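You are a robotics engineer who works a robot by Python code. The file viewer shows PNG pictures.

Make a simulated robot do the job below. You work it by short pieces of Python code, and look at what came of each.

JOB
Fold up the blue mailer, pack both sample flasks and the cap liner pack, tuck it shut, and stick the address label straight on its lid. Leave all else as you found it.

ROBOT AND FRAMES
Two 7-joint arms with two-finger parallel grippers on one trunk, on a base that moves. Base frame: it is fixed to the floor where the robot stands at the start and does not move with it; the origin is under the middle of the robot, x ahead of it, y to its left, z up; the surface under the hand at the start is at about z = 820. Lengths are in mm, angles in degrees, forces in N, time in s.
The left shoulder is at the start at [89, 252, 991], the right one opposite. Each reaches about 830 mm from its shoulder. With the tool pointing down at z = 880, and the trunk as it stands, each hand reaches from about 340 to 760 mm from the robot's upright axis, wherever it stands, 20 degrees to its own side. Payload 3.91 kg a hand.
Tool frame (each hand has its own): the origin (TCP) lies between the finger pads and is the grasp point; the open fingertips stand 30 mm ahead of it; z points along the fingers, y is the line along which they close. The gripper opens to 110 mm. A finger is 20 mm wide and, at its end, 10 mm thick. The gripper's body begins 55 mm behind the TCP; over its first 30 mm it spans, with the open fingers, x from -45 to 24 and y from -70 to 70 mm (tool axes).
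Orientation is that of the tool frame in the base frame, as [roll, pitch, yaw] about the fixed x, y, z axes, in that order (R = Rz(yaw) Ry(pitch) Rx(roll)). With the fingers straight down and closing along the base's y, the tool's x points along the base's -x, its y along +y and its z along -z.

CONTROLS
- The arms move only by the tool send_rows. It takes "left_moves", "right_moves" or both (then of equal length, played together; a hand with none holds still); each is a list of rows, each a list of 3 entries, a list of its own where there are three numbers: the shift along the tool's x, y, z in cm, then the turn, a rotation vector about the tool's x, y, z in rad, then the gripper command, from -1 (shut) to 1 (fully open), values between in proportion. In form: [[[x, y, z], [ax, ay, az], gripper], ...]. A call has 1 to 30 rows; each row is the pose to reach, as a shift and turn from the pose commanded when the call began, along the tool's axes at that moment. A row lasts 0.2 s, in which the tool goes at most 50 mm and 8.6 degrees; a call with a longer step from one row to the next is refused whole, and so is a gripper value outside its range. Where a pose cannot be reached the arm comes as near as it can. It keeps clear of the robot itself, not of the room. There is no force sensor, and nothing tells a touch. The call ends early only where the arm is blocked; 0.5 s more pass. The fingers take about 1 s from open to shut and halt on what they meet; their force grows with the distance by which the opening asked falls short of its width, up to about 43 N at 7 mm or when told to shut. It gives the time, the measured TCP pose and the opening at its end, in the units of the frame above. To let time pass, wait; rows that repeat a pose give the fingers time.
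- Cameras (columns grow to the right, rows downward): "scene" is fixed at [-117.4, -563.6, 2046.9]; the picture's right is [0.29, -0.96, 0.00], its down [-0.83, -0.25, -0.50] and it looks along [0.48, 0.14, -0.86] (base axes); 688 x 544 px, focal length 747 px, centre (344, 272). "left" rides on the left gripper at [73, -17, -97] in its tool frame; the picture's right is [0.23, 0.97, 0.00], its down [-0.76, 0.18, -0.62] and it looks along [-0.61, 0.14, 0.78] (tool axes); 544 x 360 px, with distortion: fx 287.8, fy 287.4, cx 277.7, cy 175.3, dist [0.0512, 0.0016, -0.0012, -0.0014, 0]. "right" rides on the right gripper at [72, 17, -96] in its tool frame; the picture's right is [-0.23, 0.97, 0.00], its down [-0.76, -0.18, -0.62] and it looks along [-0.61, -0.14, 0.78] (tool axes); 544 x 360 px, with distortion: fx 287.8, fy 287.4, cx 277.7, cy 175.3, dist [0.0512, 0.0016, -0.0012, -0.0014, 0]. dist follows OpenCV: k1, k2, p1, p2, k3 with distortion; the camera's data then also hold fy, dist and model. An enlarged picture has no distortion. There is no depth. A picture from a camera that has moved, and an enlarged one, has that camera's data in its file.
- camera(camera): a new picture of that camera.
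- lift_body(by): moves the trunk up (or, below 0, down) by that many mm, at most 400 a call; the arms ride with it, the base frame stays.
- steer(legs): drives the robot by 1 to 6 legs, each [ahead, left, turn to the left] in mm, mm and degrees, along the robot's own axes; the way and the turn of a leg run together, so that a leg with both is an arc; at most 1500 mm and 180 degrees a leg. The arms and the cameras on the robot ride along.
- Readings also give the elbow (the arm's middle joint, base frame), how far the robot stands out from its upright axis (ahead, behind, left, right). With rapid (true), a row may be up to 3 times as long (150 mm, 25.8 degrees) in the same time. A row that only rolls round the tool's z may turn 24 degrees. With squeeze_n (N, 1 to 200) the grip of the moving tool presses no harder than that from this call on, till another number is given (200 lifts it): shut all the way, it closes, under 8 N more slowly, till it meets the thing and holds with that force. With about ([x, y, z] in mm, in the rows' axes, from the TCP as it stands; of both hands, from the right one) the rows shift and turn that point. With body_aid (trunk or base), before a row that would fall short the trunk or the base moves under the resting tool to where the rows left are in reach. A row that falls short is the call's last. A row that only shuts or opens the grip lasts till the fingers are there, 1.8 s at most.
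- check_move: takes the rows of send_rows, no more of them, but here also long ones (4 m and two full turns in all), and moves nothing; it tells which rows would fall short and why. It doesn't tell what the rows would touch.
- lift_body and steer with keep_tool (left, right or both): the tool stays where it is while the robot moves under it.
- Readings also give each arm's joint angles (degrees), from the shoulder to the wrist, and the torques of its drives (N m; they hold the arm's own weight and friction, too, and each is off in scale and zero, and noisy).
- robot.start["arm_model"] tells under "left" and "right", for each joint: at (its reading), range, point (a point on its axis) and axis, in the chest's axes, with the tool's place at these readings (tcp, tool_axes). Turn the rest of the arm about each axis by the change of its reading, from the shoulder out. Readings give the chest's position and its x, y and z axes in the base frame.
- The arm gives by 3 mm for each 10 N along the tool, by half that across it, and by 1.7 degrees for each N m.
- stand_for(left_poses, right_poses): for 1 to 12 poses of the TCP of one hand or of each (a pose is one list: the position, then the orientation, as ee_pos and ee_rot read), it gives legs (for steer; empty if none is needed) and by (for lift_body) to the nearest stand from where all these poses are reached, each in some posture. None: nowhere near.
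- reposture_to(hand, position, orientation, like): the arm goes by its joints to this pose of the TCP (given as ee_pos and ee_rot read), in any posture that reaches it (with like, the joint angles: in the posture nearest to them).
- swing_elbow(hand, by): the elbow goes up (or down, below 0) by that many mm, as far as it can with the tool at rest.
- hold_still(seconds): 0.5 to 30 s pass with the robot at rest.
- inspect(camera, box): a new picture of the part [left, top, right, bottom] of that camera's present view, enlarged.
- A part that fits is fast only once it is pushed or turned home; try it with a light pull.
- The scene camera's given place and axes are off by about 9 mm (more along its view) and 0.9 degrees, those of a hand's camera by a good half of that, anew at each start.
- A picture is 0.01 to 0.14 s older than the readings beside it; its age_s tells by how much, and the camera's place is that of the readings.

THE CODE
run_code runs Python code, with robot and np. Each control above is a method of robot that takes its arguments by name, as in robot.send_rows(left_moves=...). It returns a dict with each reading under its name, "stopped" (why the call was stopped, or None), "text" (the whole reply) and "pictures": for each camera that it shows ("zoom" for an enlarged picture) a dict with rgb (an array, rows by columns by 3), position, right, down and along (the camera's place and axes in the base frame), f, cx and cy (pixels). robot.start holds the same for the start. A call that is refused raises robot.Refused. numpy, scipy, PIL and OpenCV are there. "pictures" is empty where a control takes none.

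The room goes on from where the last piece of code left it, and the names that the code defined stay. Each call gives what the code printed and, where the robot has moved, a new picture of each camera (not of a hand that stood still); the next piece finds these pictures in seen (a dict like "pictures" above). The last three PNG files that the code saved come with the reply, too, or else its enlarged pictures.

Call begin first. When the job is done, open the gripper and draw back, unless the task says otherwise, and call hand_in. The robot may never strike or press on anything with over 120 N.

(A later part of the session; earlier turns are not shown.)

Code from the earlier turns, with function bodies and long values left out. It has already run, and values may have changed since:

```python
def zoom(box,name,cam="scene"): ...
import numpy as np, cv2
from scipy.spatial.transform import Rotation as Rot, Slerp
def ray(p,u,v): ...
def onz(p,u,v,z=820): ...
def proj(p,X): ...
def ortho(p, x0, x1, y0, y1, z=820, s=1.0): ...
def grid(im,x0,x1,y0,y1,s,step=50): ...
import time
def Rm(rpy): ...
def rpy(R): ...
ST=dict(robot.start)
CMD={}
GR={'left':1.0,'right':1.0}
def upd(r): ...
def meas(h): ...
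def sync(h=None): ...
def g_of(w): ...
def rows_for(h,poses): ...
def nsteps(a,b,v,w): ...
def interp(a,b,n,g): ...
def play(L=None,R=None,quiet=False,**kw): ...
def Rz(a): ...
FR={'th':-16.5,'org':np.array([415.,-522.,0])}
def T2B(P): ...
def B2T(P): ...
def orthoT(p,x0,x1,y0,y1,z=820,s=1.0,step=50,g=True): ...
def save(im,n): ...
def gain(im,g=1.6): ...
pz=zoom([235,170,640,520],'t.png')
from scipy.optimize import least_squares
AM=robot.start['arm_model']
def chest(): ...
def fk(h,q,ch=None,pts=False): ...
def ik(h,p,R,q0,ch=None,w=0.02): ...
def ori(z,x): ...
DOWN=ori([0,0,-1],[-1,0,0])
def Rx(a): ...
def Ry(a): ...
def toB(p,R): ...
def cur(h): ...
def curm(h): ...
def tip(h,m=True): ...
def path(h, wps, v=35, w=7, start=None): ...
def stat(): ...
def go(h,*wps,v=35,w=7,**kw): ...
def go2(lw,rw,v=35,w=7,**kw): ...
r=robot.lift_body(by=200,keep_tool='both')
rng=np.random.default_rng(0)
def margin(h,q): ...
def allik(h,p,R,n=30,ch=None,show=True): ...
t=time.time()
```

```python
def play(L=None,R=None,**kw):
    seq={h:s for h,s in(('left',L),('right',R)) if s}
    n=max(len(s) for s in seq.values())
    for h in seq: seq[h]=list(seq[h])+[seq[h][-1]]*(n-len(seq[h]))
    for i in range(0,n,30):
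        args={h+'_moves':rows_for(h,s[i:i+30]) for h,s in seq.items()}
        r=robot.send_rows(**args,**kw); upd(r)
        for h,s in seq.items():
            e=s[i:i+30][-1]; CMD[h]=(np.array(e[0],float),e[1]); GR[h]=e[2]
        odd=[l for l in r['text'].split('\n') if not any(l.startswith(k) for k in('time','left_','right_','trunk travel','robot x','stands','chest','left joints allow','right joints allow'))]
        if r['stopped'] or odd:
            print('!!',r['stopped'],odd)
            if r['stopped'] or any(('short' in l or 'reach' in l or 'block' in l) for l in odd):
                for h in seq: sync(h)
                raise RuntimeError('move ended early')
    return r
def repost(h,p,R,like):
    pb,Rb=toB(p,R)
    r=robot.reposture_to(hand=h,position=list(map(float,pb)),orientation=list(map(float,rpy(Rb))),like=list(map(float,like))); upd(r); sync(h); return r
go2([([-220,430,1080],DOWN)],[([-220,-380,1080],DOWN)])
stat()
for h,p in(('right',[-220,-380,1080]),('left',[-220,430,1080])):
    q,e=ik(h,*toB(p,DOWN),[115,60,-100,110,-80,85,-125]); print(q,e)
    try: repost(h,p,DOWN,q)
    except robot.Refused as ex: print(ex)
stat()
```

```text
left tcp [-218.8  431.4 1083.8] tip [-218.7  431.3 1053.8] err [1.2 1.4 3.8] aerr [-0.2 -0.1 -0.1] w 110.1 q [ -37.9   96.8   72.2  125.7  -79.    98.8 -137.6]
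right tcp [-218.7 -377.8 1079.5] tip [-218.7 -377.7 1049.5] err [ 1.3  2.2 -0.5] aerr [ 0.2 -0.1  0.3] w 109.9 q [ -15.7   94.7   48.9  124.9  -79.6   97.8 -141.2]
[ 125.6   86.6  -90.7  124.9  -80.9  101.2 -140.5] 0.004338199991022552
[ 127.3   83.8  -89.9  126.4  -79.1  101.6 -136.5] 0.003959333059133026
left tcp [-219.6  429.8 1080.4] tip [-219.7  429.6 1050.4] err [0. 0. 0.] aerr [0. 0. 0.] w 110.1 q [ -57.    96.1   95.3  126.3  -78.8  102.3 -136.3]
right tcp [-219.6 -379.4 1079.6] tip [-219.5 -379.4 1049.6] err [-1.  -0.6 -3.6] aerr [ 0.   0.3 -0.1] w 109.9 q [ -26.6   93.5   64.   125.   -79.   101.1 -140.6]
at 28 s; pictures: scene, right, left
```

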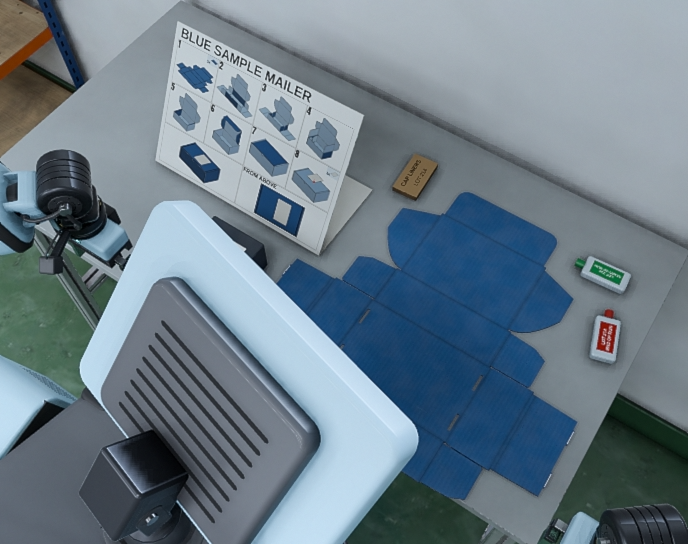

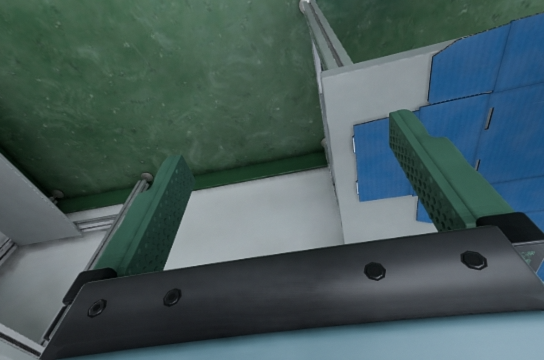

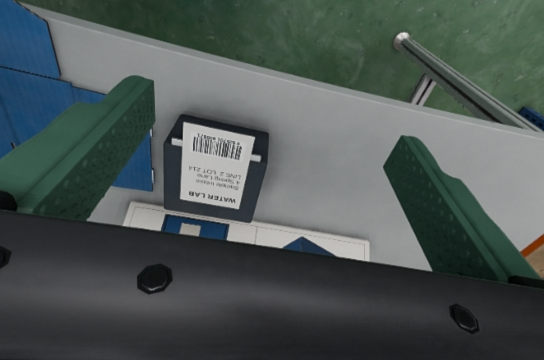

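```python
print(ST['text'])
RF=Ry(-45)@DOWN; print(RF[:,2])
go('right',([-170,-380,1060],RF))
stat()
r=robot.swing_elbow(hand='right',by=-150); upd(r); sync(); print(r['text'])
stat()
```

```text
time: 28.0
left_ee_pos: [321.4, -26.2, 1080.4]
left_ee_rot: [-179.6, -0.2, 163.7]
left_grip_width: 110.1
left_joint angles: [-57.0, 96.1, 95.3, 126.3, -78.8, 102.3, -136.3]
left_joint torques: [8.34, 1.37, 8.59, -0.75, -0.08, 0.03, 0.09]
left_elbow: [145.6, 217.1, 1198.5]
right_ee_pos: [91.5, -802.1, 1079.6]
right_ee_rot: [179.9, 0.2, 163.3]
right_grip_width: 109.9
right_joint angles: [-26.6, 93.5, 64.0, 125.0, -79.0, 101.1, -140.6]
right_joint torques: [7.47, 8.0, 7.57, -1.04, -0.06, 0.05, 0.04]
right_elbow: [-196.0, -891.5, 1204.1]
trunk travel left (down, up): [-442.0, 73.0]
robot x, y, heading: [-129.7, -308.5, -16.2]
stands out: [403.0, 280.0, 648.0, 651.0]
chest position: [-93.2, -314.7, 1190.3]
chest axes: [[0.8915, -0.2602, -0.371], [0.2801, 0.96, 0.0], [0.3561, -0.1039, 0.9286]]
[ 0.7  0.  -0.7]
left tcp [-219.8  429.9 1079. ] tip [-220.   429.7 1049. ] err [-0.2  0.1 -1.4] aerr [-0.   0.1  0. ] w 110.1 q [ -57.9   96.2   94.5  126.3  -79.4  101.6 -136.5]
right tcp [-170.3 -381.6 1055.3] tip [-149.4 -381.6 1033.8] err [-0.3 -1.6 -4.7] aerr [ 0.1  0.8 -0. ] w 109.9 q [ -27.2   73.7   55.7  141.  -120.    67.3 -139.1]
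time: 31.9
left_ee_pos: [321.3, -26.2, 1079.2]
left_ee_rot: [-179.9, 0.3, 163.6]
left_grip_width: 110.1
left_joint angles: [-57.0, 96.0, 95.2, 126.7, -79.2, 102.2, -136.1]
left_joint torques: [8.64, 0.78, 8.8, -0.66, -0.06, 0.06, 0.07]
left_elbow: [146.6, 217.2, 1195.3]
right_ee_pos: [138.2, -818.2, 1055.8]
right_ee_rot: [-179.9, 44.5, 163.5]
right_grip_width: 109.9
right_joint angles: [18.5, 49.3, 30.4, 141.3, -125.1, 96.1, -157.1]
right_joint torques: [5.57, 10.44, 4.95, 2.36, -0.45, -0.58, 0.01]
right_elbow: [-206.4, -814.2, 976.3]
trunk travel left (down, up): [-442.0, 72.0]
robot x, y, heading: [-129.7, -308.5, -16.2]
stands out: [424.0, 280.0, 648.0, 593.0]
chest position: [-93.9, -313.9, 1189.6]
chest axes: [[0.8913, -0.2601, -0.3714], [0.2802, 0.96, -0.0001], [0.3565, -0.104, 0.9285]]
left tcp [-219.7  429.8 1079.2] tip [-219.5  429.7 1049.2] err [0. 0. 0.] aerr [0. 0. 0.] w 110.1 q [ -57.    96.    95.2  126.7  -79.2  102.2 -136.1]
right tcp [-170.3 -381.6 1055.8] tip [-149.2 -381.7 1034.4] err [0. 0. 0.] aerr [0. 0. 0.] w 109.9 q [  18.5   49.3   30.4  141.3 -125.1   96.1 -157.1]
at 32 s; pictures: scene, right
```

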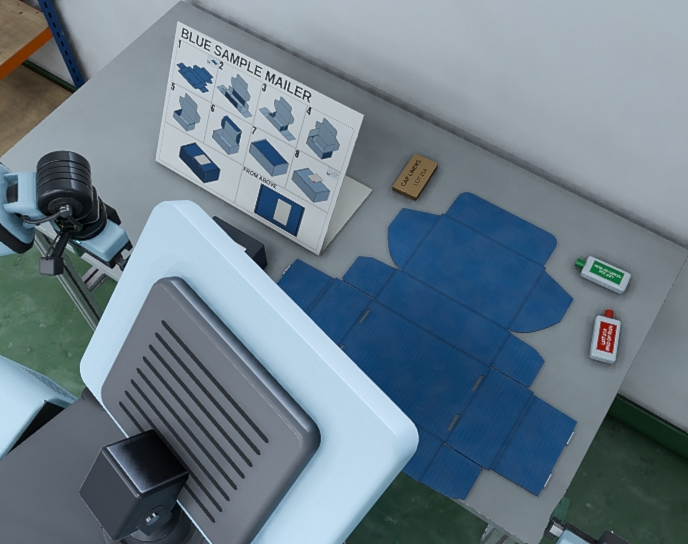

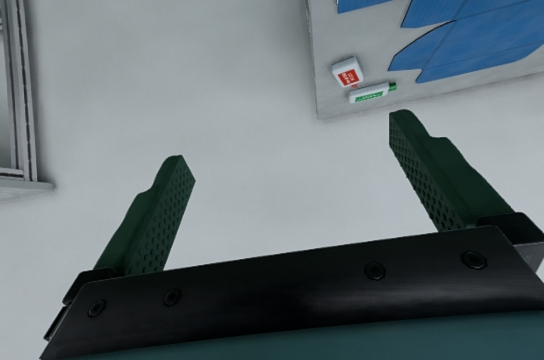

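```python
go('left',([-170,430,1060],RF))
r=robot.swing_elbow(hand='left',by=-170); upd(r); sync()
stat()
R20=Ry(-15)@DOWN
go2([([-90,200,1020],R20)],[([-90,-160,1020],R20)])
stat()
```

```text
left tcp [-170.   430.6 1059.6] tip [-148.8  430.7 1038.3] err [0. 0. 0.] aerr [0. 0. 0.] w 110.1 q [  19.6   53.9   24.7  143.4 -126.1   93.7 -150. ]
right tcp [-170.5 -381.8 1057.4] tip [-149.5 -381.8 1036. ] err [0. 0. 0.] aerr [0. 0. 0.] w 109.9 q [  18.5   49.2   30.4  141.3 -125.3   96.1 -157.1]
left tcp [ -93.2  200.5 1019.7] tip [-85.4 200.6 990.7] err [-3.2  0.5 -0.3] aerr [ 0.2 -0.1 -0. ] w 110.1 q [  91.7   37.6  -62.4  117.2 -112.9  105.6 -110.7]
right tcp [ -92.1 -160.  1017.3] tip [ -84.1 -160.1  988.4] err [-2.1  0.  -2.7] aerr [-0.2 -0.4  0.1] w 109.9 q [  84.4   40.1  -53.4  118.4 -116.1  109.1 -116.5]
at 40 s; pictures: scene, right, left
```

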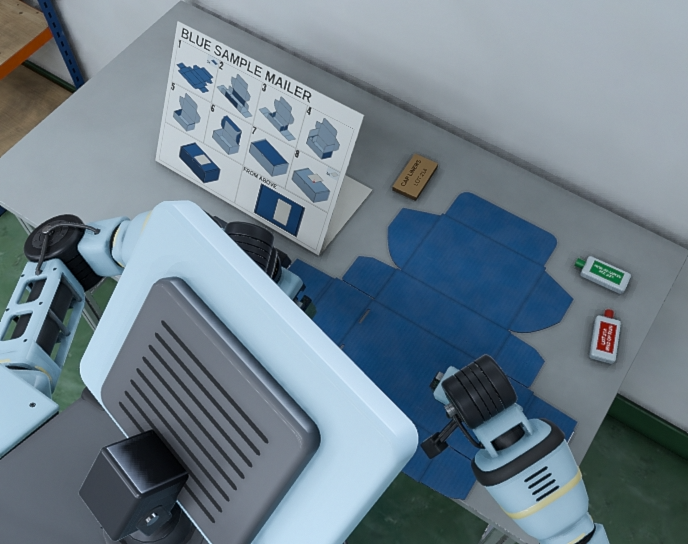

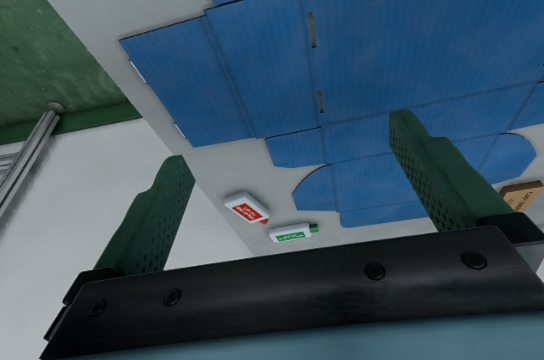

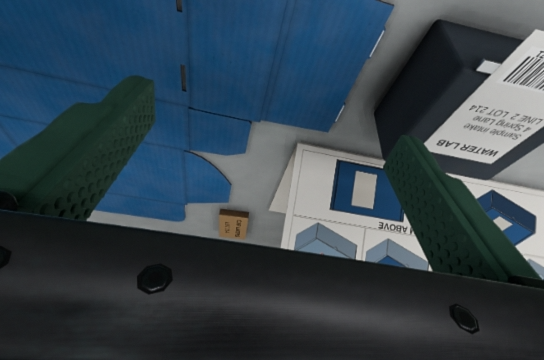

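```python
r=robot.hold_still(seconds=1); upd(r); stat()
r=robot.lift_body(by=-70,keep_tool='both'); upd(r); sync(); print(ST['chest position'],ST['trunk travel left (down, up)'])
CAL=[]
def snap(h):
    r=robot.camera(camera=h); upd(r); return r['pictures'][h]
def calshot(h):
    upd(robot.hold_still(seconds=0.5))
    p=snap(h); CAL.append((h,p,meas(h))); return p
go('left',([-120,300,1040],DOWN))
for p,R in [([-60,-60,1000],DOWN),([-80,-160,960],Rz(30)@DOWN),([20,-200,1000],Rz(75)@DOWN),([0,-60,1000],Rz(-30)@Ry(15)@DOWN),([60,-120,960],Ry(-10)@DOWN),([-130,-50,930],DOWN)]:
    go('right',(p,R)); calshot('right'); print(curm('right')[0]-p, np.array(ST['right_joint angles']))
go('right',([-120,-270,1020],DOWN))
ims=[c[1]['rgb'] for c in CAL]
save(np.vstack([np.hstack(ims[i:i+2]) for i in(0,2,4)]),'m.png')
```

```text
left tcp [ -93.2  200.5 1019.8] tip [-85.4 200.6 990.8] err [-3.2  0.5 -0.2] aerr [ 0.2 -0.1 -0. ] w 110.1 q [  91.7   37.6  -62.4  117.2 -113.   105.6 -110.7]
right tcp [ -92.  -160.2 1017.5] tip [ -84.  -160.2  988.6] err [-2.  -0.2 -2.5] aerr [-0.2 -0.4  0.1] w 109.9 q [  84.5   40.1  -53.4  118.4 -116.1  109.1 -116.5]
[-74.7, -320.0, 1121.4] [-372.0, 142.0]
[-0.5  0.7 -3.6] [ 119.5   25.5  -77.1   96.1  -87.7  103.  -108.9]
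[-2.6  1.  -2.1] [ 117.3   43.6  -81.4  108.5  -88.5   97.4 -144.9]
!! None ['right hand out of reach, approached as far as the arm can: row 4 (row 4: joint 7 at its end (1 is at the shoulder); short by 16.0 mm and 6.0 degrees)']
Traceback (most recent call last):
  File "code14", line 12, in <module>
    go('right',(p,R)); calshot('right'); print(curm('right')[0]-p, np.array(ST['right_joint angles']))
    ~~^^^^^^^^^^^^^^^
  File "code8", line 53, in go
    return play(**{'L' if h=='left' else 'R':s},**kw)
  File "code11", line 16, in play
    raise RuntimeError('move ended early')
RuntimeError: move ended early
at 49 s; pictures: scene, right, left
```

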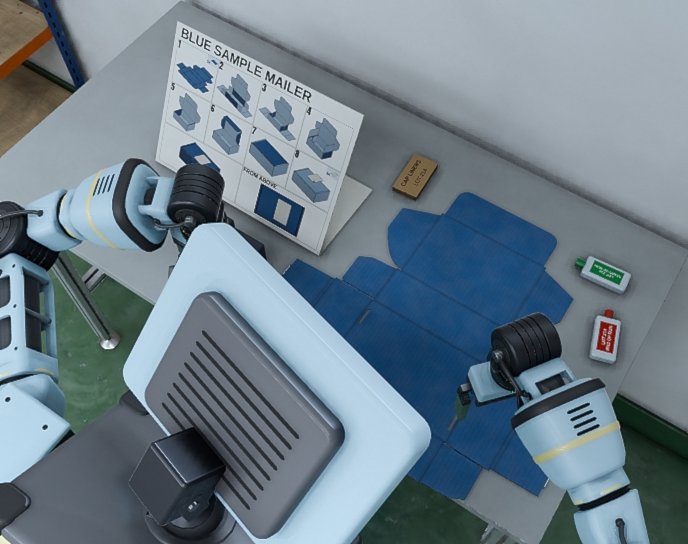

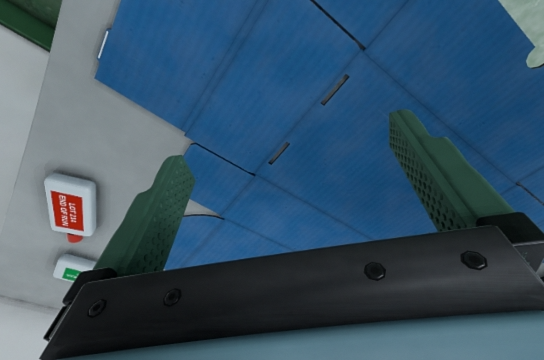

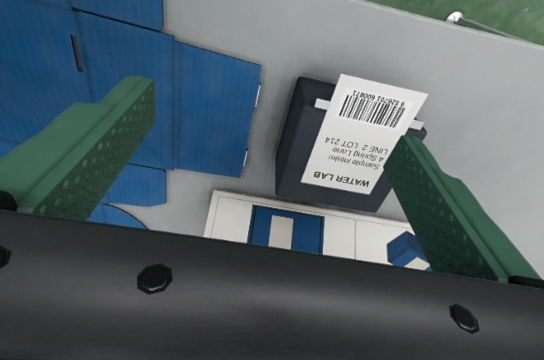

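```python
calshot('right')
for p,R in [([0,-60,1000],Rz(-30)@Ry(15)@DOWN),([60,-120,960],Ry(-10)@DOWN),([20,-40,960],Rz(-80)@DOWN),([-130,-50,930],DOWN)]:
    go('right',(p,R)); calshot('right'); print(curm('right')[0]-p, np.array(ST['right_joint angles']))
go('right',([-120,-270,1020],DOWN))
for p,R in [([-60,100,1000],DOWN),([-80,170,980],Rz(-35)@DOWN),([0,90,1000],Rz(30)@Ry(15)@DOWN),([40,100,960],Ry(-10)@DOWN),([0,60,960],Rz(70)@DOWN),([-130,80,930],DOWN)]:
    go('left',(p,R)); calshot('left'); print(curm('left')[0]-p, np.array(ST['left_joint angles']))
go('left',([-120,250,1020],DOWN))
ims=[orthoT(c[1],-180,430,-330,330,821,0.6,100) for c in CAL]
ims+= [np.zeros_like(ims[0])]*(16-len(ims))
save(gain(np.vstack([np.hstack(ims[i:i+4]) for i in(0,4,8,12)])),'m.png')
```

```text
[ 1.9 -0.3 -2.4] [122.7  19.2 -81.6  68.9 -75.6 102.1 -96.7]
[ 0.1 -1.4  0.9] [ 121.9   27.2  -86.6   78.2  -96.6   88.5 -128.5]
[ 2.1  0.8 -1.4] [120.   16.3 -84.2  73.1 -91.   96.  -42.7]
[ 1.1  1.6 -0.9] [116.9  29.2 -85.3 113.1 -90.9  93.9 -95.5]
[ 0.9 -0.5 -2.2] [ 124.7   20.9  -83.9   92.3  -84.    98.  -108.4]
[-0.1  0.7 -1.3] [ 123.6   33.8  -83.9  104.4  -84.4   97.2 -143.8]
[ 0.9 -2.  -0.9] [124.2  12.5 -83.4  63.6 -73.7 100.9 -96.1]
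[-1.6 -0.1 -1.1] [ 125.7   16.1  -91.3   76.5  -92.9   86.8 -119.7]
[-1.4  0.9 -2.1] [124.6  10.2 -88.9  72.9 -85.9  93.4 -47.4]
[ 0.7  0.6 -1. ] [120.3  21.9 -88.7 108.4 -88.6  91.2 -93.5]
at 80 s; pictures: scene, right, left, m.png
```

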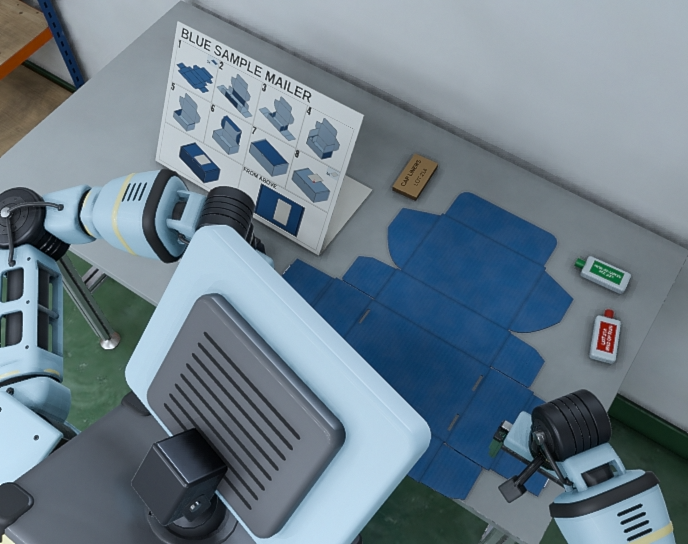

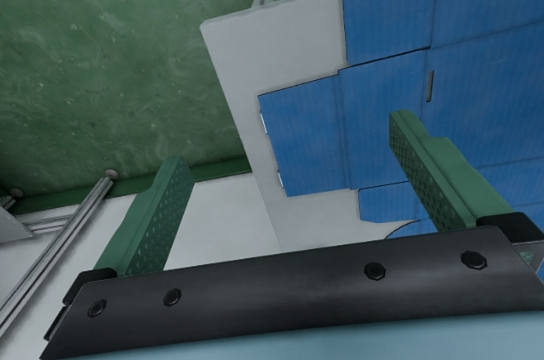

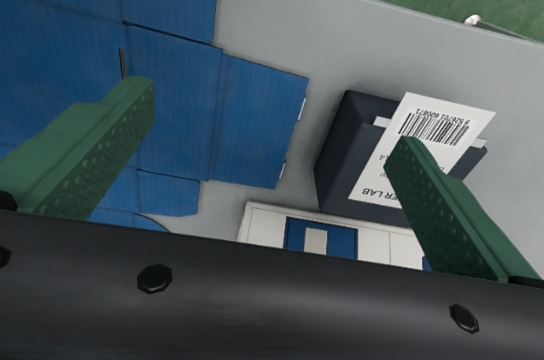

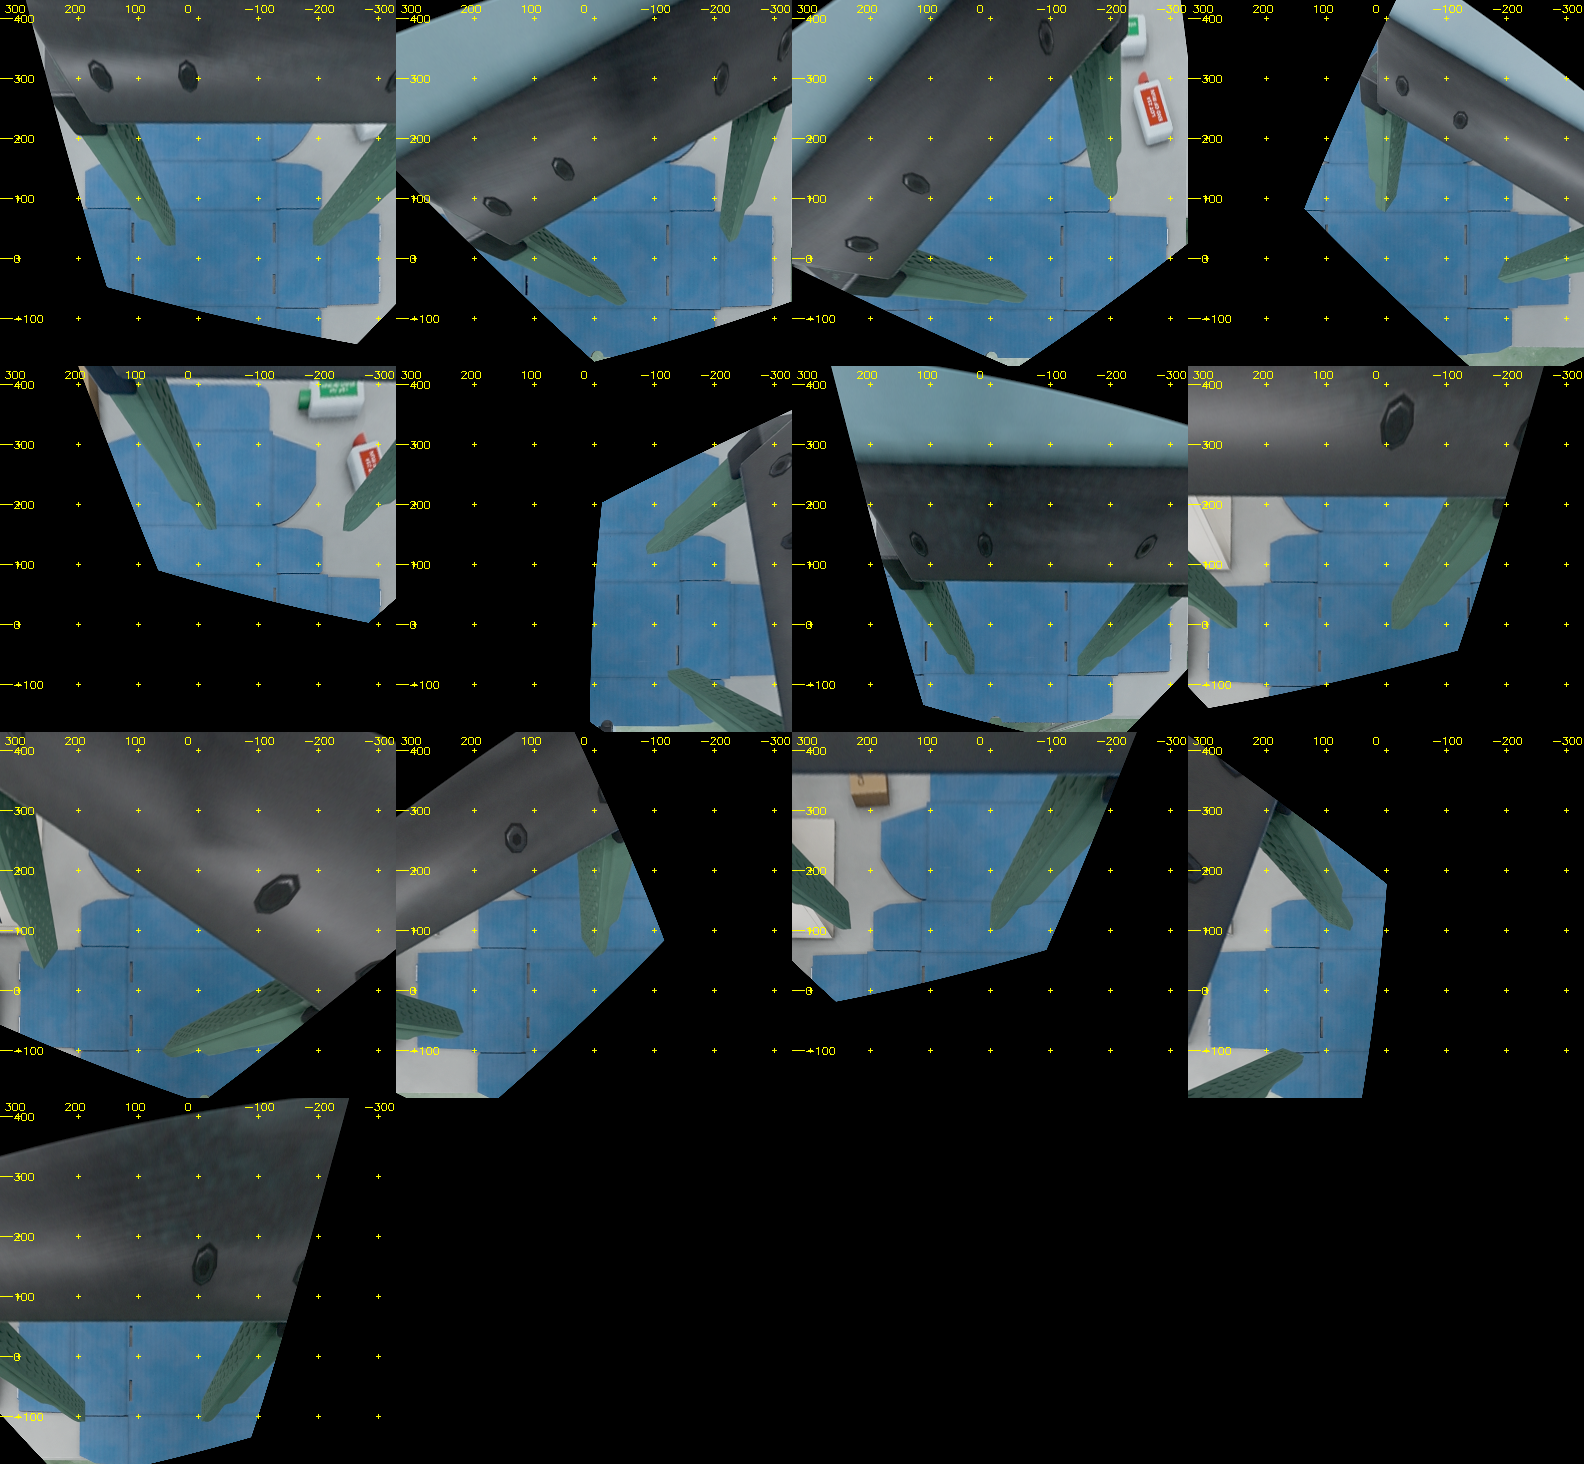

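```python
MASK={}
for h,polys in dict(right=[[(0,300),(60,275),(90,262),(130,195),(160,150),(190,148),(202,180),(172,258),(415,222),(382,145),(383,105),(418,103),(470,150),(515,205),(544,210),(544,360),(0,360)]],
                    left=[[(0,135),(70,95),(120,68),(160,70),(163,125),(100,215),(425,262),(378,165),(393,128),(425,130),(475,185),(530,262),(544,270),(544,360),(0,360)]]).items():
    m=np.full((360,544),255,np.uint8); cv2.fillPoly(m,[np.array(p,np.int32) for p in polys],0); MASK[h]=m
LM=[]
for sg in(1,-1):
    for x,y in[(43,118),(-44,118),(81,123),(-82,123),(163,118),(73,293),(-77,293),(81,203),(-83,200),(143,197),(288,186),(322,112),(38,295),(-46,295),(-150,197)]: LM.append((x,sg*y))
LM.append((-155,0)); LM=np.array(LM,float)
s=2.0; X0,X1,Y0,Y1=-200,440,-350,350
def feat(im):
    f=im.astype(np.float32); g=np.log(f.mean(2)+8); b=(f[...,2]-f[...,0])/(f.sum(2)+10)
    return np.dstack([g-cv2.GaussianBlur(g,(0,0),10),2*(b-cv2.GaussianBlur(b,(0,0),10))]).astype(np.float32)
OR=[]
for h,p,_ in CAL:
    o=orthoT(p,X0,X1,Y0,Y1,821,s,g=False)
    pm=dict(p); pm['rgb']=MASK[h]; m=orthoT(pm,X0,X1,Y0,Y1,821,s,g=False)>250
    OR.append((feat(o),m,o))
OBS=[]
off={'right':np.array([0,-6.]),'left':np.array([-12,-3.])}
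hw=int(18*s); sr=int(16*s)
def rc(P): return int(round((X1-P[0])*s)),int(round((Y1-P[1])*s))
for li,L in enumerate(LM):
    vis=[]
    for i,(h,p,_) in enumerate(CAL):
        r_,c_=rc(L+off[h])
        if OR[i][1][r_-hw-6:r_+hw+6,c_-hw-6:c_+hw+6].all(): vis.append((np.linalg.norm(T2B([*L,821])-p['position']),i,r_,c_))
    if len(vis)<2: continue
    vis.sort(); _,i0,r0,c0=vis[0]; T=OR[i0][0][r0-hw:r0+hw+1,c0-hw:c0+hw+1]
    for _,i,r_,c_ in vis:
        W=cv2.copyMakeBorder(OR[i][0],100,100,100,100,0)[100+r_-hw-sr:100+r_+hw+sr+1,100+c_-hw-sr:100+c_+hw+sr+1]
        M=cv2.matchTemplate(W,T,cv2.TM_CCOEFF_NORMED); _,mx,_,(a,b)=cv2.minMaxLoc(M)
        if mx>0.6 and 0<a<2*sr and 0<b<2*sr:
            P=[X1-(r_+b-sr)/s,Y1-(c_+a-sr)/s,821]
            OBS.append((i,li,proj(CAL[i][1],T2B(P))[0],mx))
print(len(OBS),np.bincount([o[0] for o in OBS]),np.bincount([o[1] for o in OBS]))
def corr(p,c):
    q=dict(p); C=np.stack([p['right'],p['down'],p['along']],1)
    q['position']=np.array(p['position'])+C@c[:3]; C2=C@Rot.from_rotvec(np.radians(c[3:6])).as_matrix()
    q['right'],q['down'],q['along']=C2.T; return q
def res(x):
    cc={'left':x[:6],'right':x[6:12]}; z=x[12]; L=x[13:].reshape(-1,2); out=[]
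    cams=[corr(p,cc[h]) for h,p,_ in CAL]
    for i,li,uv,_ in OBS: out+=list(proj(cams[i],T2B([*L[li],z]))[0]-uv)
    return np.r_[out,x[:3]/8,x[3:6]/0.8,x[6:9]/8,x[9:12]/0.8,(L-LM).ravel()/200]
so=least_squares(res,np.r_[np.zeros(12),821,LM.ravel()],loss='soft_l1',f_scale=0.7)
np.set_printoptions(precision=2)
print(so.x[:13]); e=so.fun[:2*len(OBS)].reshape(-1,2); print('med err px',np.median(np.linalg.norm(e,axis=1)),np.sort(np.linalg.norm(e,axis=1))[-10:])
np.set_printoptions(precision=1)
CC={'left':so.x[:6],'right':so.x[6:12]}
ims=[]
for (h,p,_) in CAL:
    q=corr(p,CC[h]); o=orthoT(q,X0,X1,Y0,Y1,so.x[12],1.6,g=False).astype(np.float32)
    pm=dict(q); pm['rgb']=cv2.erode(MASK[h],np.ones((5,5))); m=orthoT(pm,X0,X1,Y0,Y1,so.x[12],1.6,g=False)>250
    ims.append((o*m[...,None],m))
avg=(sum(a for a,b in ims)/np.maximum(1,sum(b.astype(float) for a,b in ims))[...,None]).astype(np.uint8)
save(grid(gain(avg),X0,X1,Y0,Y1,1.6),'m.png')
```

```text
67 [9 7 5 6 5 3 2 6 6 6 4 5 3] [4 5 5 3 2 0 0 5 0 4 0 0 0 0 2 3 4 6 4 3 3 0 2 3 2 0 0 2 3 2]
[ -3.08  -0.25  11.86  -0.12   0.18  -0.09  -2.74  -5.44 -11.96   0.46  -0.07  -0.21 821.23]
med err px 0.28986510993298953 [0.55 0.59 0.6  0.67 0.68 0.71 0.71 0.75 0.81 0.95]
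at 80 s; pictures: m.png
```

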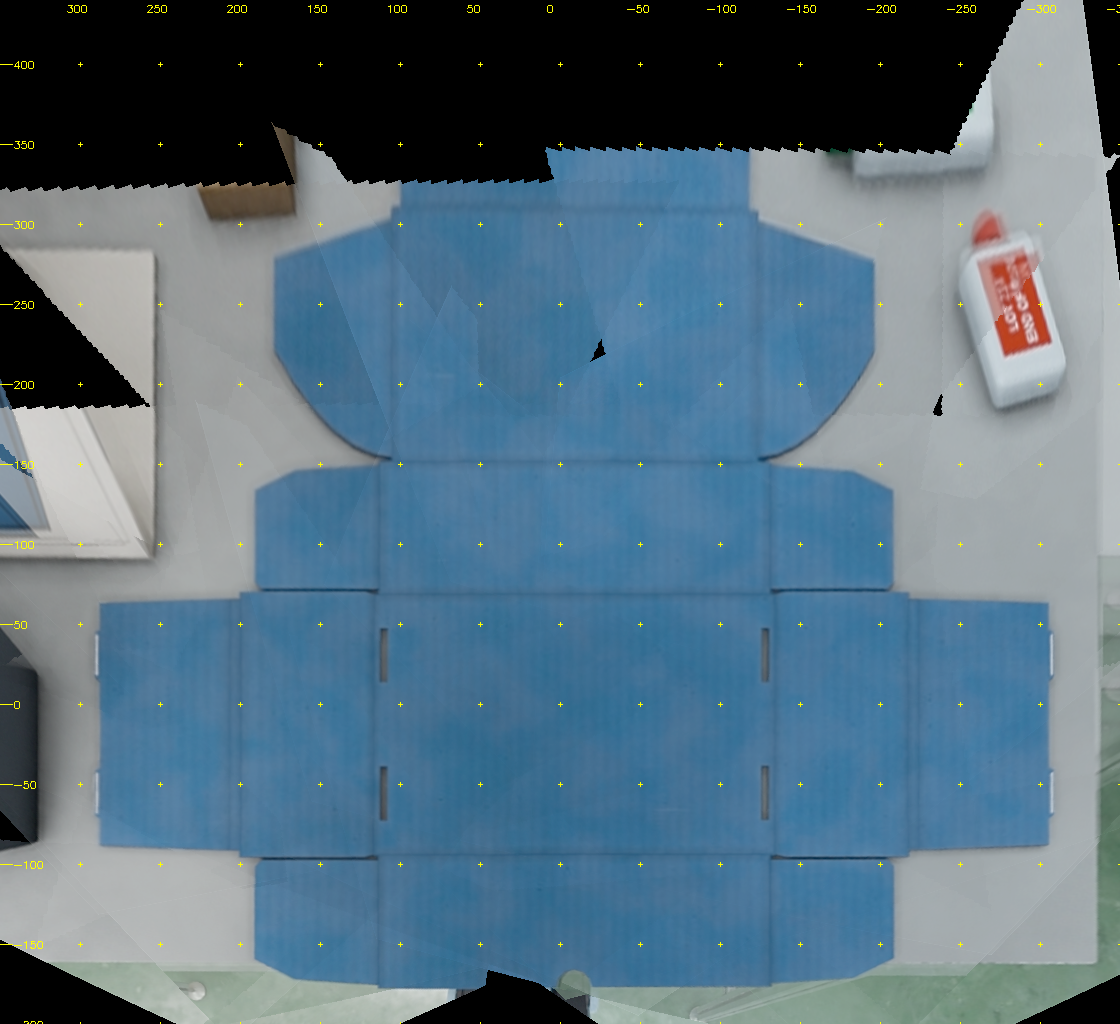

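```python
FR['org']=T2B([-12.5,-9.05,0])
ZT=819.5; ZB=821.2
# mailer model; angles in deg (0 = flat); s=+1 left, -1 right
A0=dict(F=0,B=0,L=0,T=0,EFl=0,EFr=0,EBl=0,EBr=0,Sl=0,Sr=0,Il=0,Ir=0,Dl=0,Dr=0,x=0,y=0,yaw=0)
def hingeT(p,ax,deg):
    R=Rot.from_rotvec(np.array(ax,float)*np.radians(deg)).as_matrix(); M=np.eye(4); M[:3,:3]=R; p=np.array([*p,0.]); M[:3,3]=p-R@p; return M
def frames(A):
    W=np.eye(4); W[:3,:3]=Rz(A['yaw']); W[:3,3]=[A['x'],A['y'],820.5]
    T={'bot':W}
    T['F']=W@hingeT((-81.6,0),(0,1,0),A['F']); T['B']=W@hingeT((81.6,0),(0,-1,0),A['B'])
    T['L']=T['B']@hingeT((165,0),(0,-1,0),A['L']); T['T']=T['L']@hingeT((322,0),(0,-1,0),A['T'])
    for n,s in(('l',1),('r',-1)):
        T['EF'+n]=T['F']@hingeT((0,s*122.5),(s,0,0),A['EF'+n]); T['EB'+n]=T['B']@hingeT((0,s*122.5),(s,0,0),A['EB'+n])
        T['S'+n]=W@hingeT((0,s*125.6),(s,0,0),A['S'+n]); T['M'+n]=T['S'+n]@hingeT((0,s*209),(s,0,0),A['I'+n]/2)
        T['I'+n]=T['M'+n]@hingeT((0,s*215.3),(s,0,0),A['I'+n]/2); T['D'+n]=T['L']@hingeT((0,s*112.8),(s,0,0),A['D'+n])
    return T
POLY={'bot':[(-81.6,-125.6),(-81.6,125.6),(81.6,125.6),(81.6,-125.6)],'F':[(-81.6,-122.5),(-164.4,-122.5),(-164.4,122.5),(-81.6,122.5)],
 'B':[(81.6,-122.5),(165,-122.5),(165,122.5),(81.6,122.5)],'L':[(165,-112.8),(322,-112.8),(322,112.8),(165,112.8)],
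 'T':[(322,-108.4),(380,-108.4),(392,-103),(398,-90),(398,90),(392,103),(380,108.4),(322,108.4)]}
for n,s in(('l',1),('r',-1)):
    f=lambda L:[(x,s*y) for x,y in L]
    POLY['EF'+n]=f([(-84.5,122.5),(-84.5,199),(-146,199),(-158.5,175),(-162,122.5)]); POLY['EB'+n]=f([(84.5,122.5),(84.5,199),(146,199),(158.5,175),(162,122.5)])
    POLY['S'+n]=f([(-82.5,125.6),(-82.5,209),(82.5,209),(82.5,125.6)]); POLY['M'+n]=f([(-78.5,209),(-78.5,215.3),(78.5,215.3),(78.5,209)])
    POLY['I'+n]=f([(-78.5,215.3),(-75.5,296.5),(-57,296.5),(-57,299),(-29,299),(-29,296.5),(29,296.5),(29,299),(57,299),(57,296.5),(75.5,296.5),(78.5,215.3)])
    POLY['D'+n]=f([(166.5,112.8),(171,128),(182,146),(205,168),(232,187),(291,187),(315,112.8)])
def mpt(A,k,xy,T=None):
    T=T or frames(A); xy=np.atleast_2d(xy); return (np.c_[xy,np.zeros(len(xy)),np.ones(len(xy))]@T[k].T)[:,:3]
CC['scene']=np.zeros(6)
def cam(p,h): return corr(p,CC[h])
def snap(h):
    r=robot.camera(camera=h); return cam(r['pictures'][h],h)
def zoomc(h,box):
    r=robot.inspect(camera=h,box=[int(round(b)) for b in box]); return cam(r['pictures']['zoom'],h)
def drawpoly(im,p,P,col,closed=True,sc=1):
    P=np.array(P,float); 
    if closed: P=np.vstack([P,P[:1]])
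    Q=np.vstack([np.linspace(a,b,8) for a,b in zip(P[:-1],P[1:])]); QB=T2B(Q)
    d=QB-p['position']; ok=(d@p['along'])>0.45*np.linalg.norm(d,axis=1)
    uv=(proj(p,QB)+0.5)*sc-0.5
    for i in range(len(Q)-1):
        if ok[i] and ok[i+1]: cv2.line(im,tuple(np.int32(uv[i]*8)),tuple(np.int32(uv[i+1]*8)),col,1,cv2.LINE_AA,3)
def overlay(p,A,sc=1,keys=None,g=1.4):
    im=gain(cv2.resize(np.ascontiguousarray(p['rgb']),None,fx=sc,fy=sc,interpolation=cv2.INTER_CUBIC),g); T=frames(A)
    for k,P in POLY.items():
        if keys is None or k in keys: drawpoly(im,p,mpt(A,k,P,T),(255,255,0),sc=sc)
    return im
# scene calibration from corners seen in the earlier enlarged picture pz
pts=[((289,59),(291,187)),((352,69),(322,114)),((512,151),(322,-114)),((555,201),(291,-187)),((510,297),(146,-199)),((489,338),(84.5,-199)),((560,392),(75.5,-296.5)),((502,507),(-75.5,-296.5)),((221,133),(146,199)),((386,513),(-146,-199)),((231,227),(43,119)),((407,331),(43,-119)),((368,392),(-43,-119))]
def rs(c): 
    q=corr(pz,c); return np.r_[np.concatenate([proj(q,T2B([*X,ZB]))[0]-uv for uv,X in pts]),c[:3]/12,c[3:]/1.0]
s2=least_squares(rs,np.zeros(6)); print(s2.x,s2.fun); CC['scene']=s2.x
save(overlay(zoomc('scene',[235,170,640,520]),A0,1.5),'o1.png')
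save(overlay(cam(CAL[0][1],'right'),A0,2),'o2.png')
```

```text
[ -9.3   6.7 -18.8  -0.2  -0.6  -0.4] [ 1.3 -0.4 -0.8 -1.1 -0.5  1.2  0.  -1.4  0.6  0.2 -2.6  1.2  2.5 -0.2 -0.9  0.6  0.3  0.8  0.7 -1.  -0.8  0.  -0.7  0.   0.7  0.  -0.8  0.6 -1.6 -0.2 -0.6
 -0.4]
at 80 s; pictures: o1.png, o2.png
```

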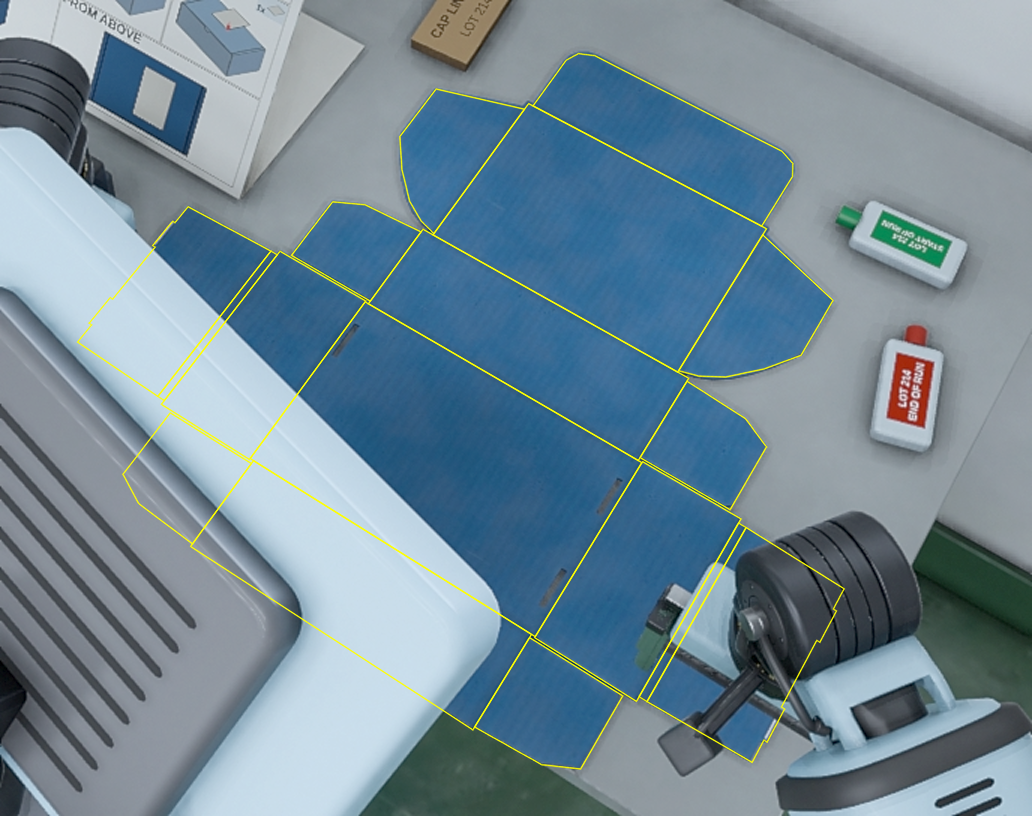

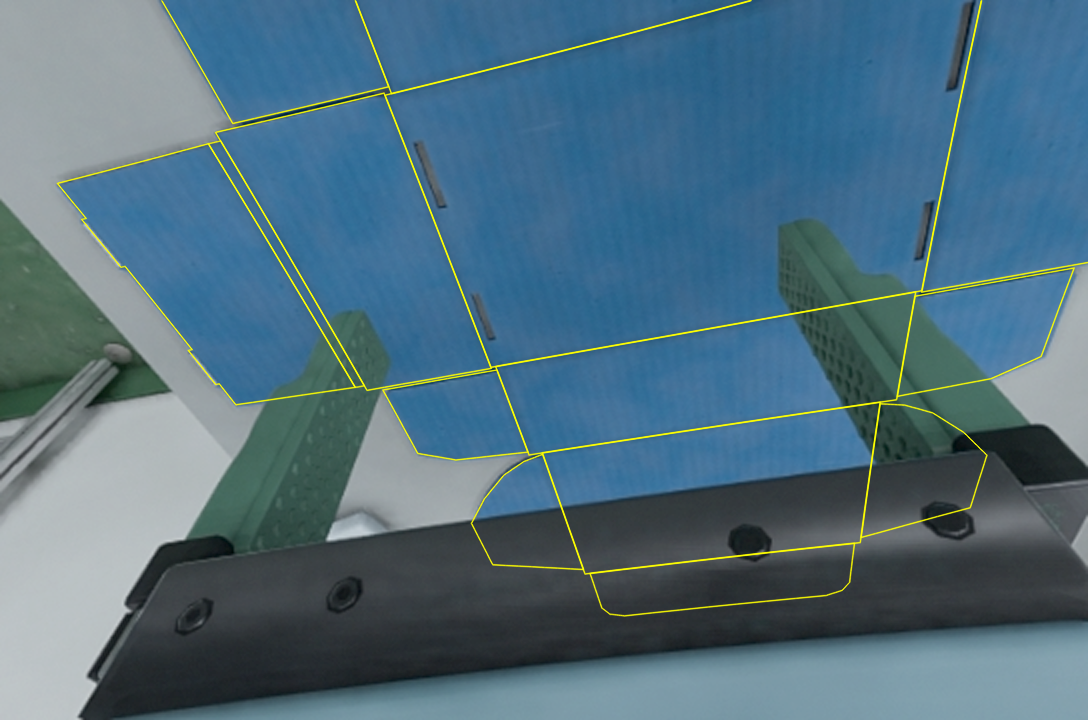

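```python
def grip(h,w,n=1,**kw):
    p,R=CMD[h]; return play(**{'L' if h=='left' else 'R':[(p,R,g_of(w))]*n},**kw)
go('left',([20,60,900],DOWN,0))
go('right',([-110,-110,950],Rz(40)@Ry(-40)@DOWN))
stat()
def gripper_lines(h,w=None,pose=None):
    p,R=pose or curm(h); w=ST[h+'_grip_width'] if w is None else w; out=[]
    for s in(1,-1):
        for x in(10,-10): out.append([(x,s*w/2,30),(x,s*(w/2+10),30),(x,s*(w/2+10),-55),(x,s*w/2,-55)])
    out.append([(24,70,-55),(24,-70,-55),(-45,-70,-55),(-45,70,-55)])
    return [np.array(o)@R.T+p for o in out]
p=snap('right'); im=overlay(p,A0,2,keys=[])
for o in gripper_lines('left'): drawpoly(im,p,o,(255,0,0),sc=2)
save(im,'o1.png')
uv=proj(p,T2B([20,60,930]))[0]; print(uv)
pzz=zoomc('right',[uv[0]-110,max(0,uv[1]-90),uv[0]+110,uv[1]+80]); save(gain(cv2.resize(pzz['rgb'],None,fx=2,fy=2)),'o2.png')
```

```text
left tcp [ 17.2  57.2 900. ] tip [ 17.1  57.2 870. ] err [-2.8 -2.8  0. ] aerr [0.  0.2 0. ] w 0.0 q [ 118.7    8.1  -90.4   70.4  -90.6   89.2 -117.9]
right tcp [-109.9 -112.6  949.3] tip [ -95.  -100.3  926.4] err [ 0.1 -2.6 -0.7] aerr [-0.2 -0.4 -0. ] w 109.9 q [ 108.7   60.6  -79.1  139.1 -119.1   64.1 -137. ]
[350.7 189.3]
at 85 s; pictures: scene, right, left, o1.png, o2.png
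```

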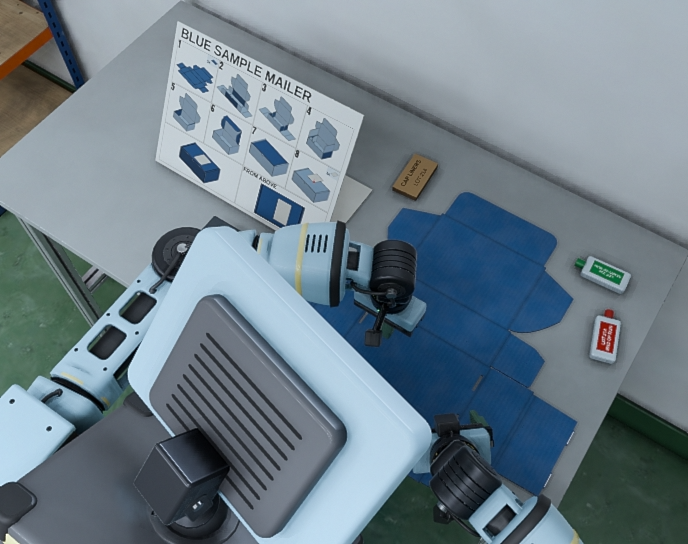

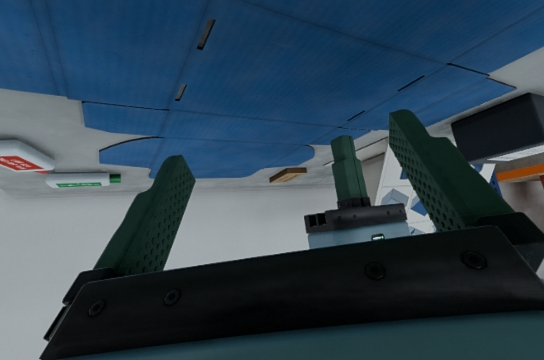

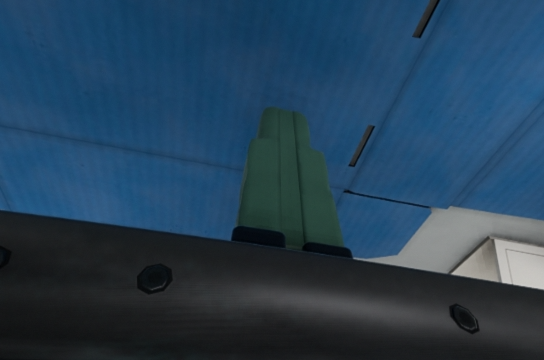

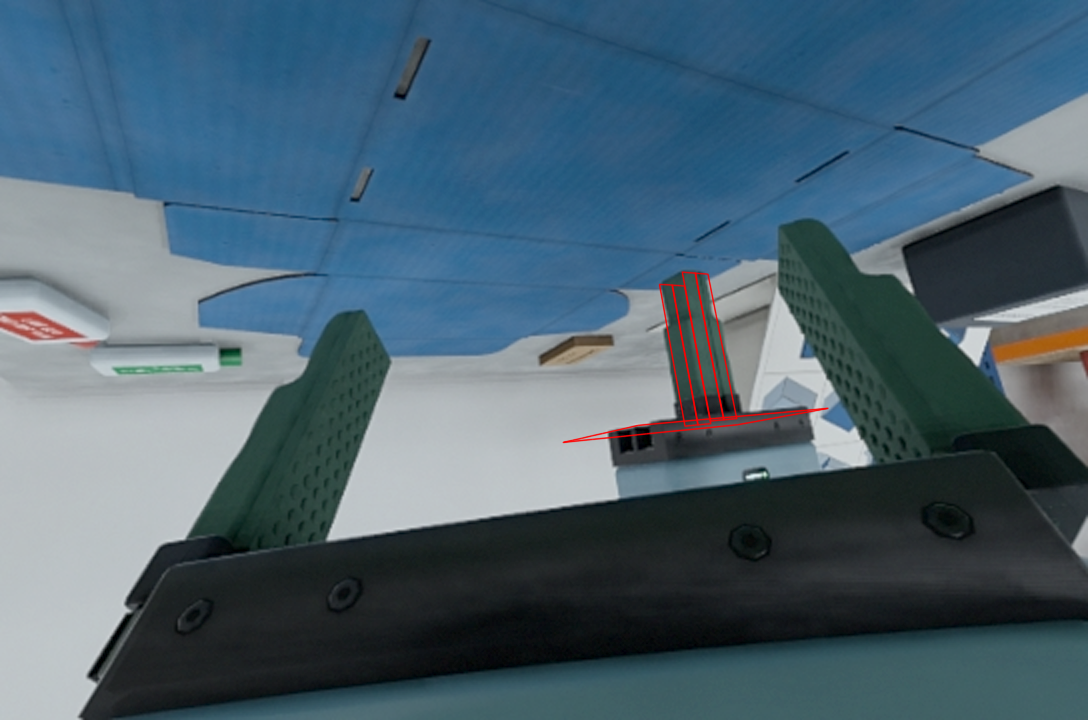

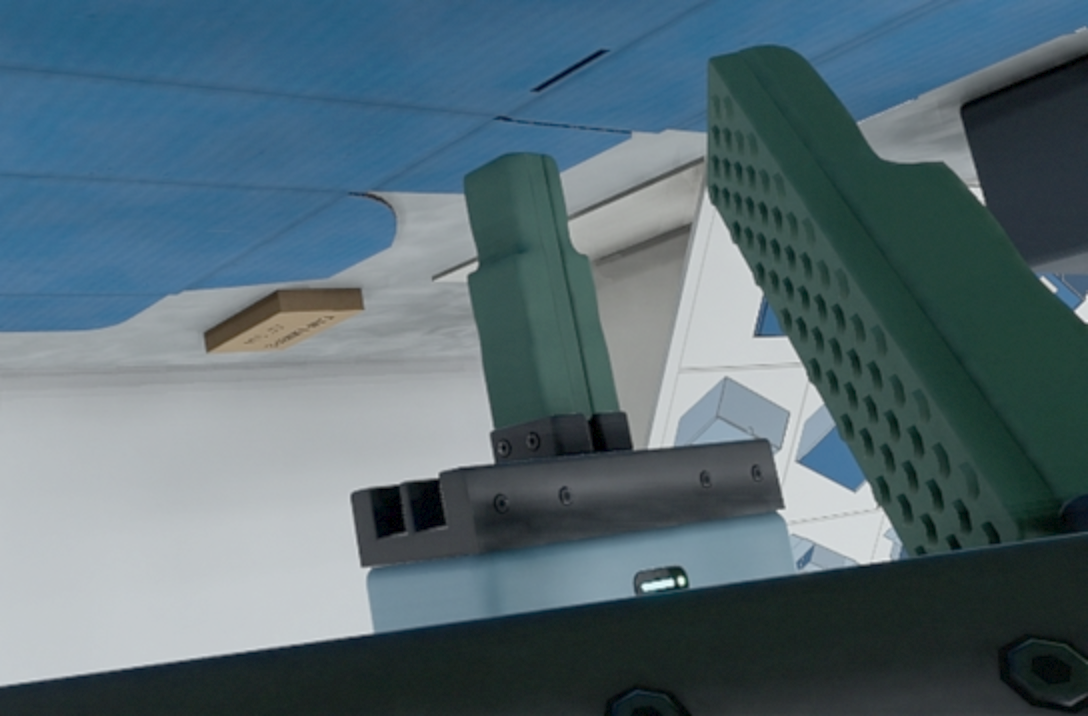

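```python
def fix(*hs,n=2,tol=0.6):
    for i in range(n):
        seq={}
        for h in hs:
            want=CMD[h]; m=meas(h)
            if np.linalg.norm(m[0]-want[0])>tol or Rot.from_matrix(m[1].T@want[1]).magnitude()>0.008:
                CMD[h]=m; seq['L' if h=='left' else 'R']=[(want[0],want[1],GR[h])]*2
        if not seq: break
        play(**seq)
def tp(t,R): return np.array(t,float)-30*R[:,2]
def got(h,*wps,**kw):  # waypoints given by fingertip point
    return go(h,*[(tp(w[0],w[1]),*w[1:]) for w in wps],**kw)
got('left',([20,60,830],DOWN)); fix('left'); print(tip('left'),tip('left',False))
for z in(826,824,823,822,821,820,819,818,817):
    got('left',([20,60,z],DOWN)); print(z,tip('left'),np.array(ST['left_joint torques']))
```

```text
[ 22.6  60.1 828.8] [ 20.  60. 830.]
826 [ 20.8  61.2 823.3] [19.8 -1.3  8.8  0.8 -0.2 -0.1  0.1]
824 [ 21.   60.5 823.6] [18.1 -1.2  8.3  0.2 -0.3 -0.1  0.1]
823 [ 21.   60.4 823.6] [16.8 -0.7  7.7  1.1 -0.3 -0.3  0.1]
822 [ 21.   60.4 823.6] [16.1 -1.1  6.9  0.4 -0.3 -0.3  0. ]
821 [ 21.   60.5 823.5] [15.3 -1.   6.2  0.5 -0.3 -0.3  0. ]
820 [ 21.   60.5 823.5] [14.6 -0.9  5.9 -0.1 -0.9 -0.4  0. ]
819 [ 21.   60.5 823.5] [13.9 -1.   5.2 -0.5 -1.  -0.5 -0. ]
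818 [ 21.   60.4 823.5] [12.9 -0.2  4.4  0.1 -0.8 -0.1  0.1]
817 [ 21.   60.4 823.5] [12.2 -1.1  4.  -0.3 -0.9 -0.6  0.1]
at 91 s; pictures: scene, left
```

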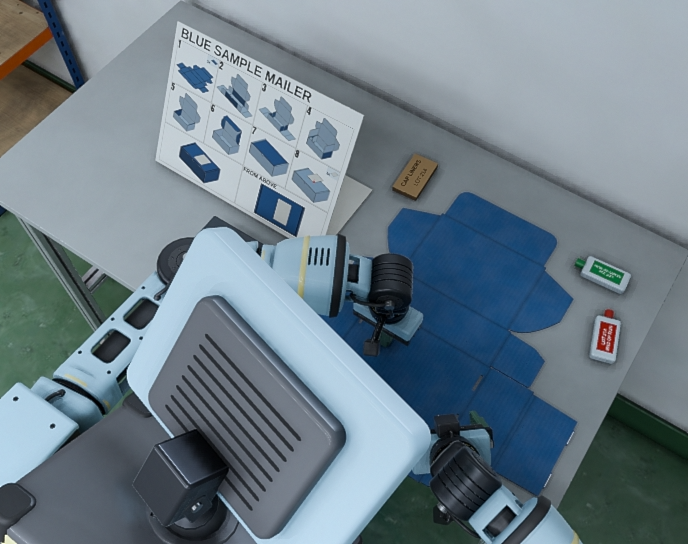

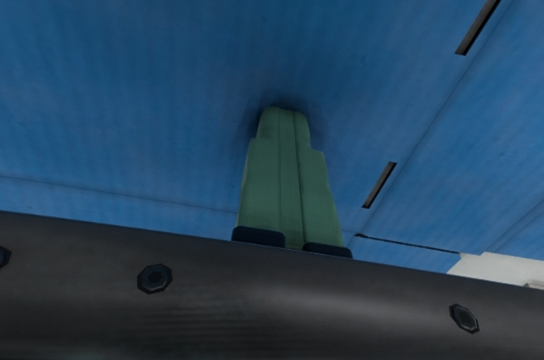

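```python
def chk(h,wps,v=35,w=7):
    s=path(h,wps,45,8); rows=rows_for(h,s)
    if len(rows)>30: rows=[rows[int(i)] for i in np.linspace(0,len(rows)-1,30)]
    print(robot.check_move(**{h+'_moves':rows})['text'])
R45=Ry(-45)@DOWN
lead=lambda P,R:np.array(P,float)+10*R[:,0]   # tip centre for a given leading (-x) edge point
chk('right',[(tp([-200,-70,880],R45),R45),(tp([-190,-70,797],R45),R45)])
got('right',([-200,-70,880],R45,0),([-190,-70,797],R45)); stat()
```

```text
right hand would fall short: row 2, 3, 4, 5, 6, 7, 8 (row 2: joint 4 at its end (1 is at the shoulder); short by 22.0 mm and 7.0 degrees; the last pose is in reach with the trunk moved by 50.0 mm; with body_aid the robot looks for a place from which the rows are in reach)
!! None ['right hand out of reach, approached as far as the arm can: row 2 (row 2: joint 4 at its end (1 is at the shoulder); short by 22.0 mm and 7.0 degrees)']
Traceback (most recent call last):
  File "code20", line 9, in <module>
    got('right',([-200,-70,880],R45,0),([-190,-70,797],R45)); stat()
    ~~~^^^^^^^^^^^^^^^^^^^^^^^^^^^^^^^^^^^^^^^^^^^^^^^^^^^^^
  File "code19", line 13, in got
    return go(h,*[(tp(w[0],w[1]),*w[1:]) for w in wps],**kw)
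  File "code8", line 53, in go
    return play(**{'L' if h=='left' else 'R':s},**kw)
  File "code11", line 16, in play
    raise RuntimeError('move ended early')
RuntimeError: move ended early
at 93 s; pictures: scene, right
```

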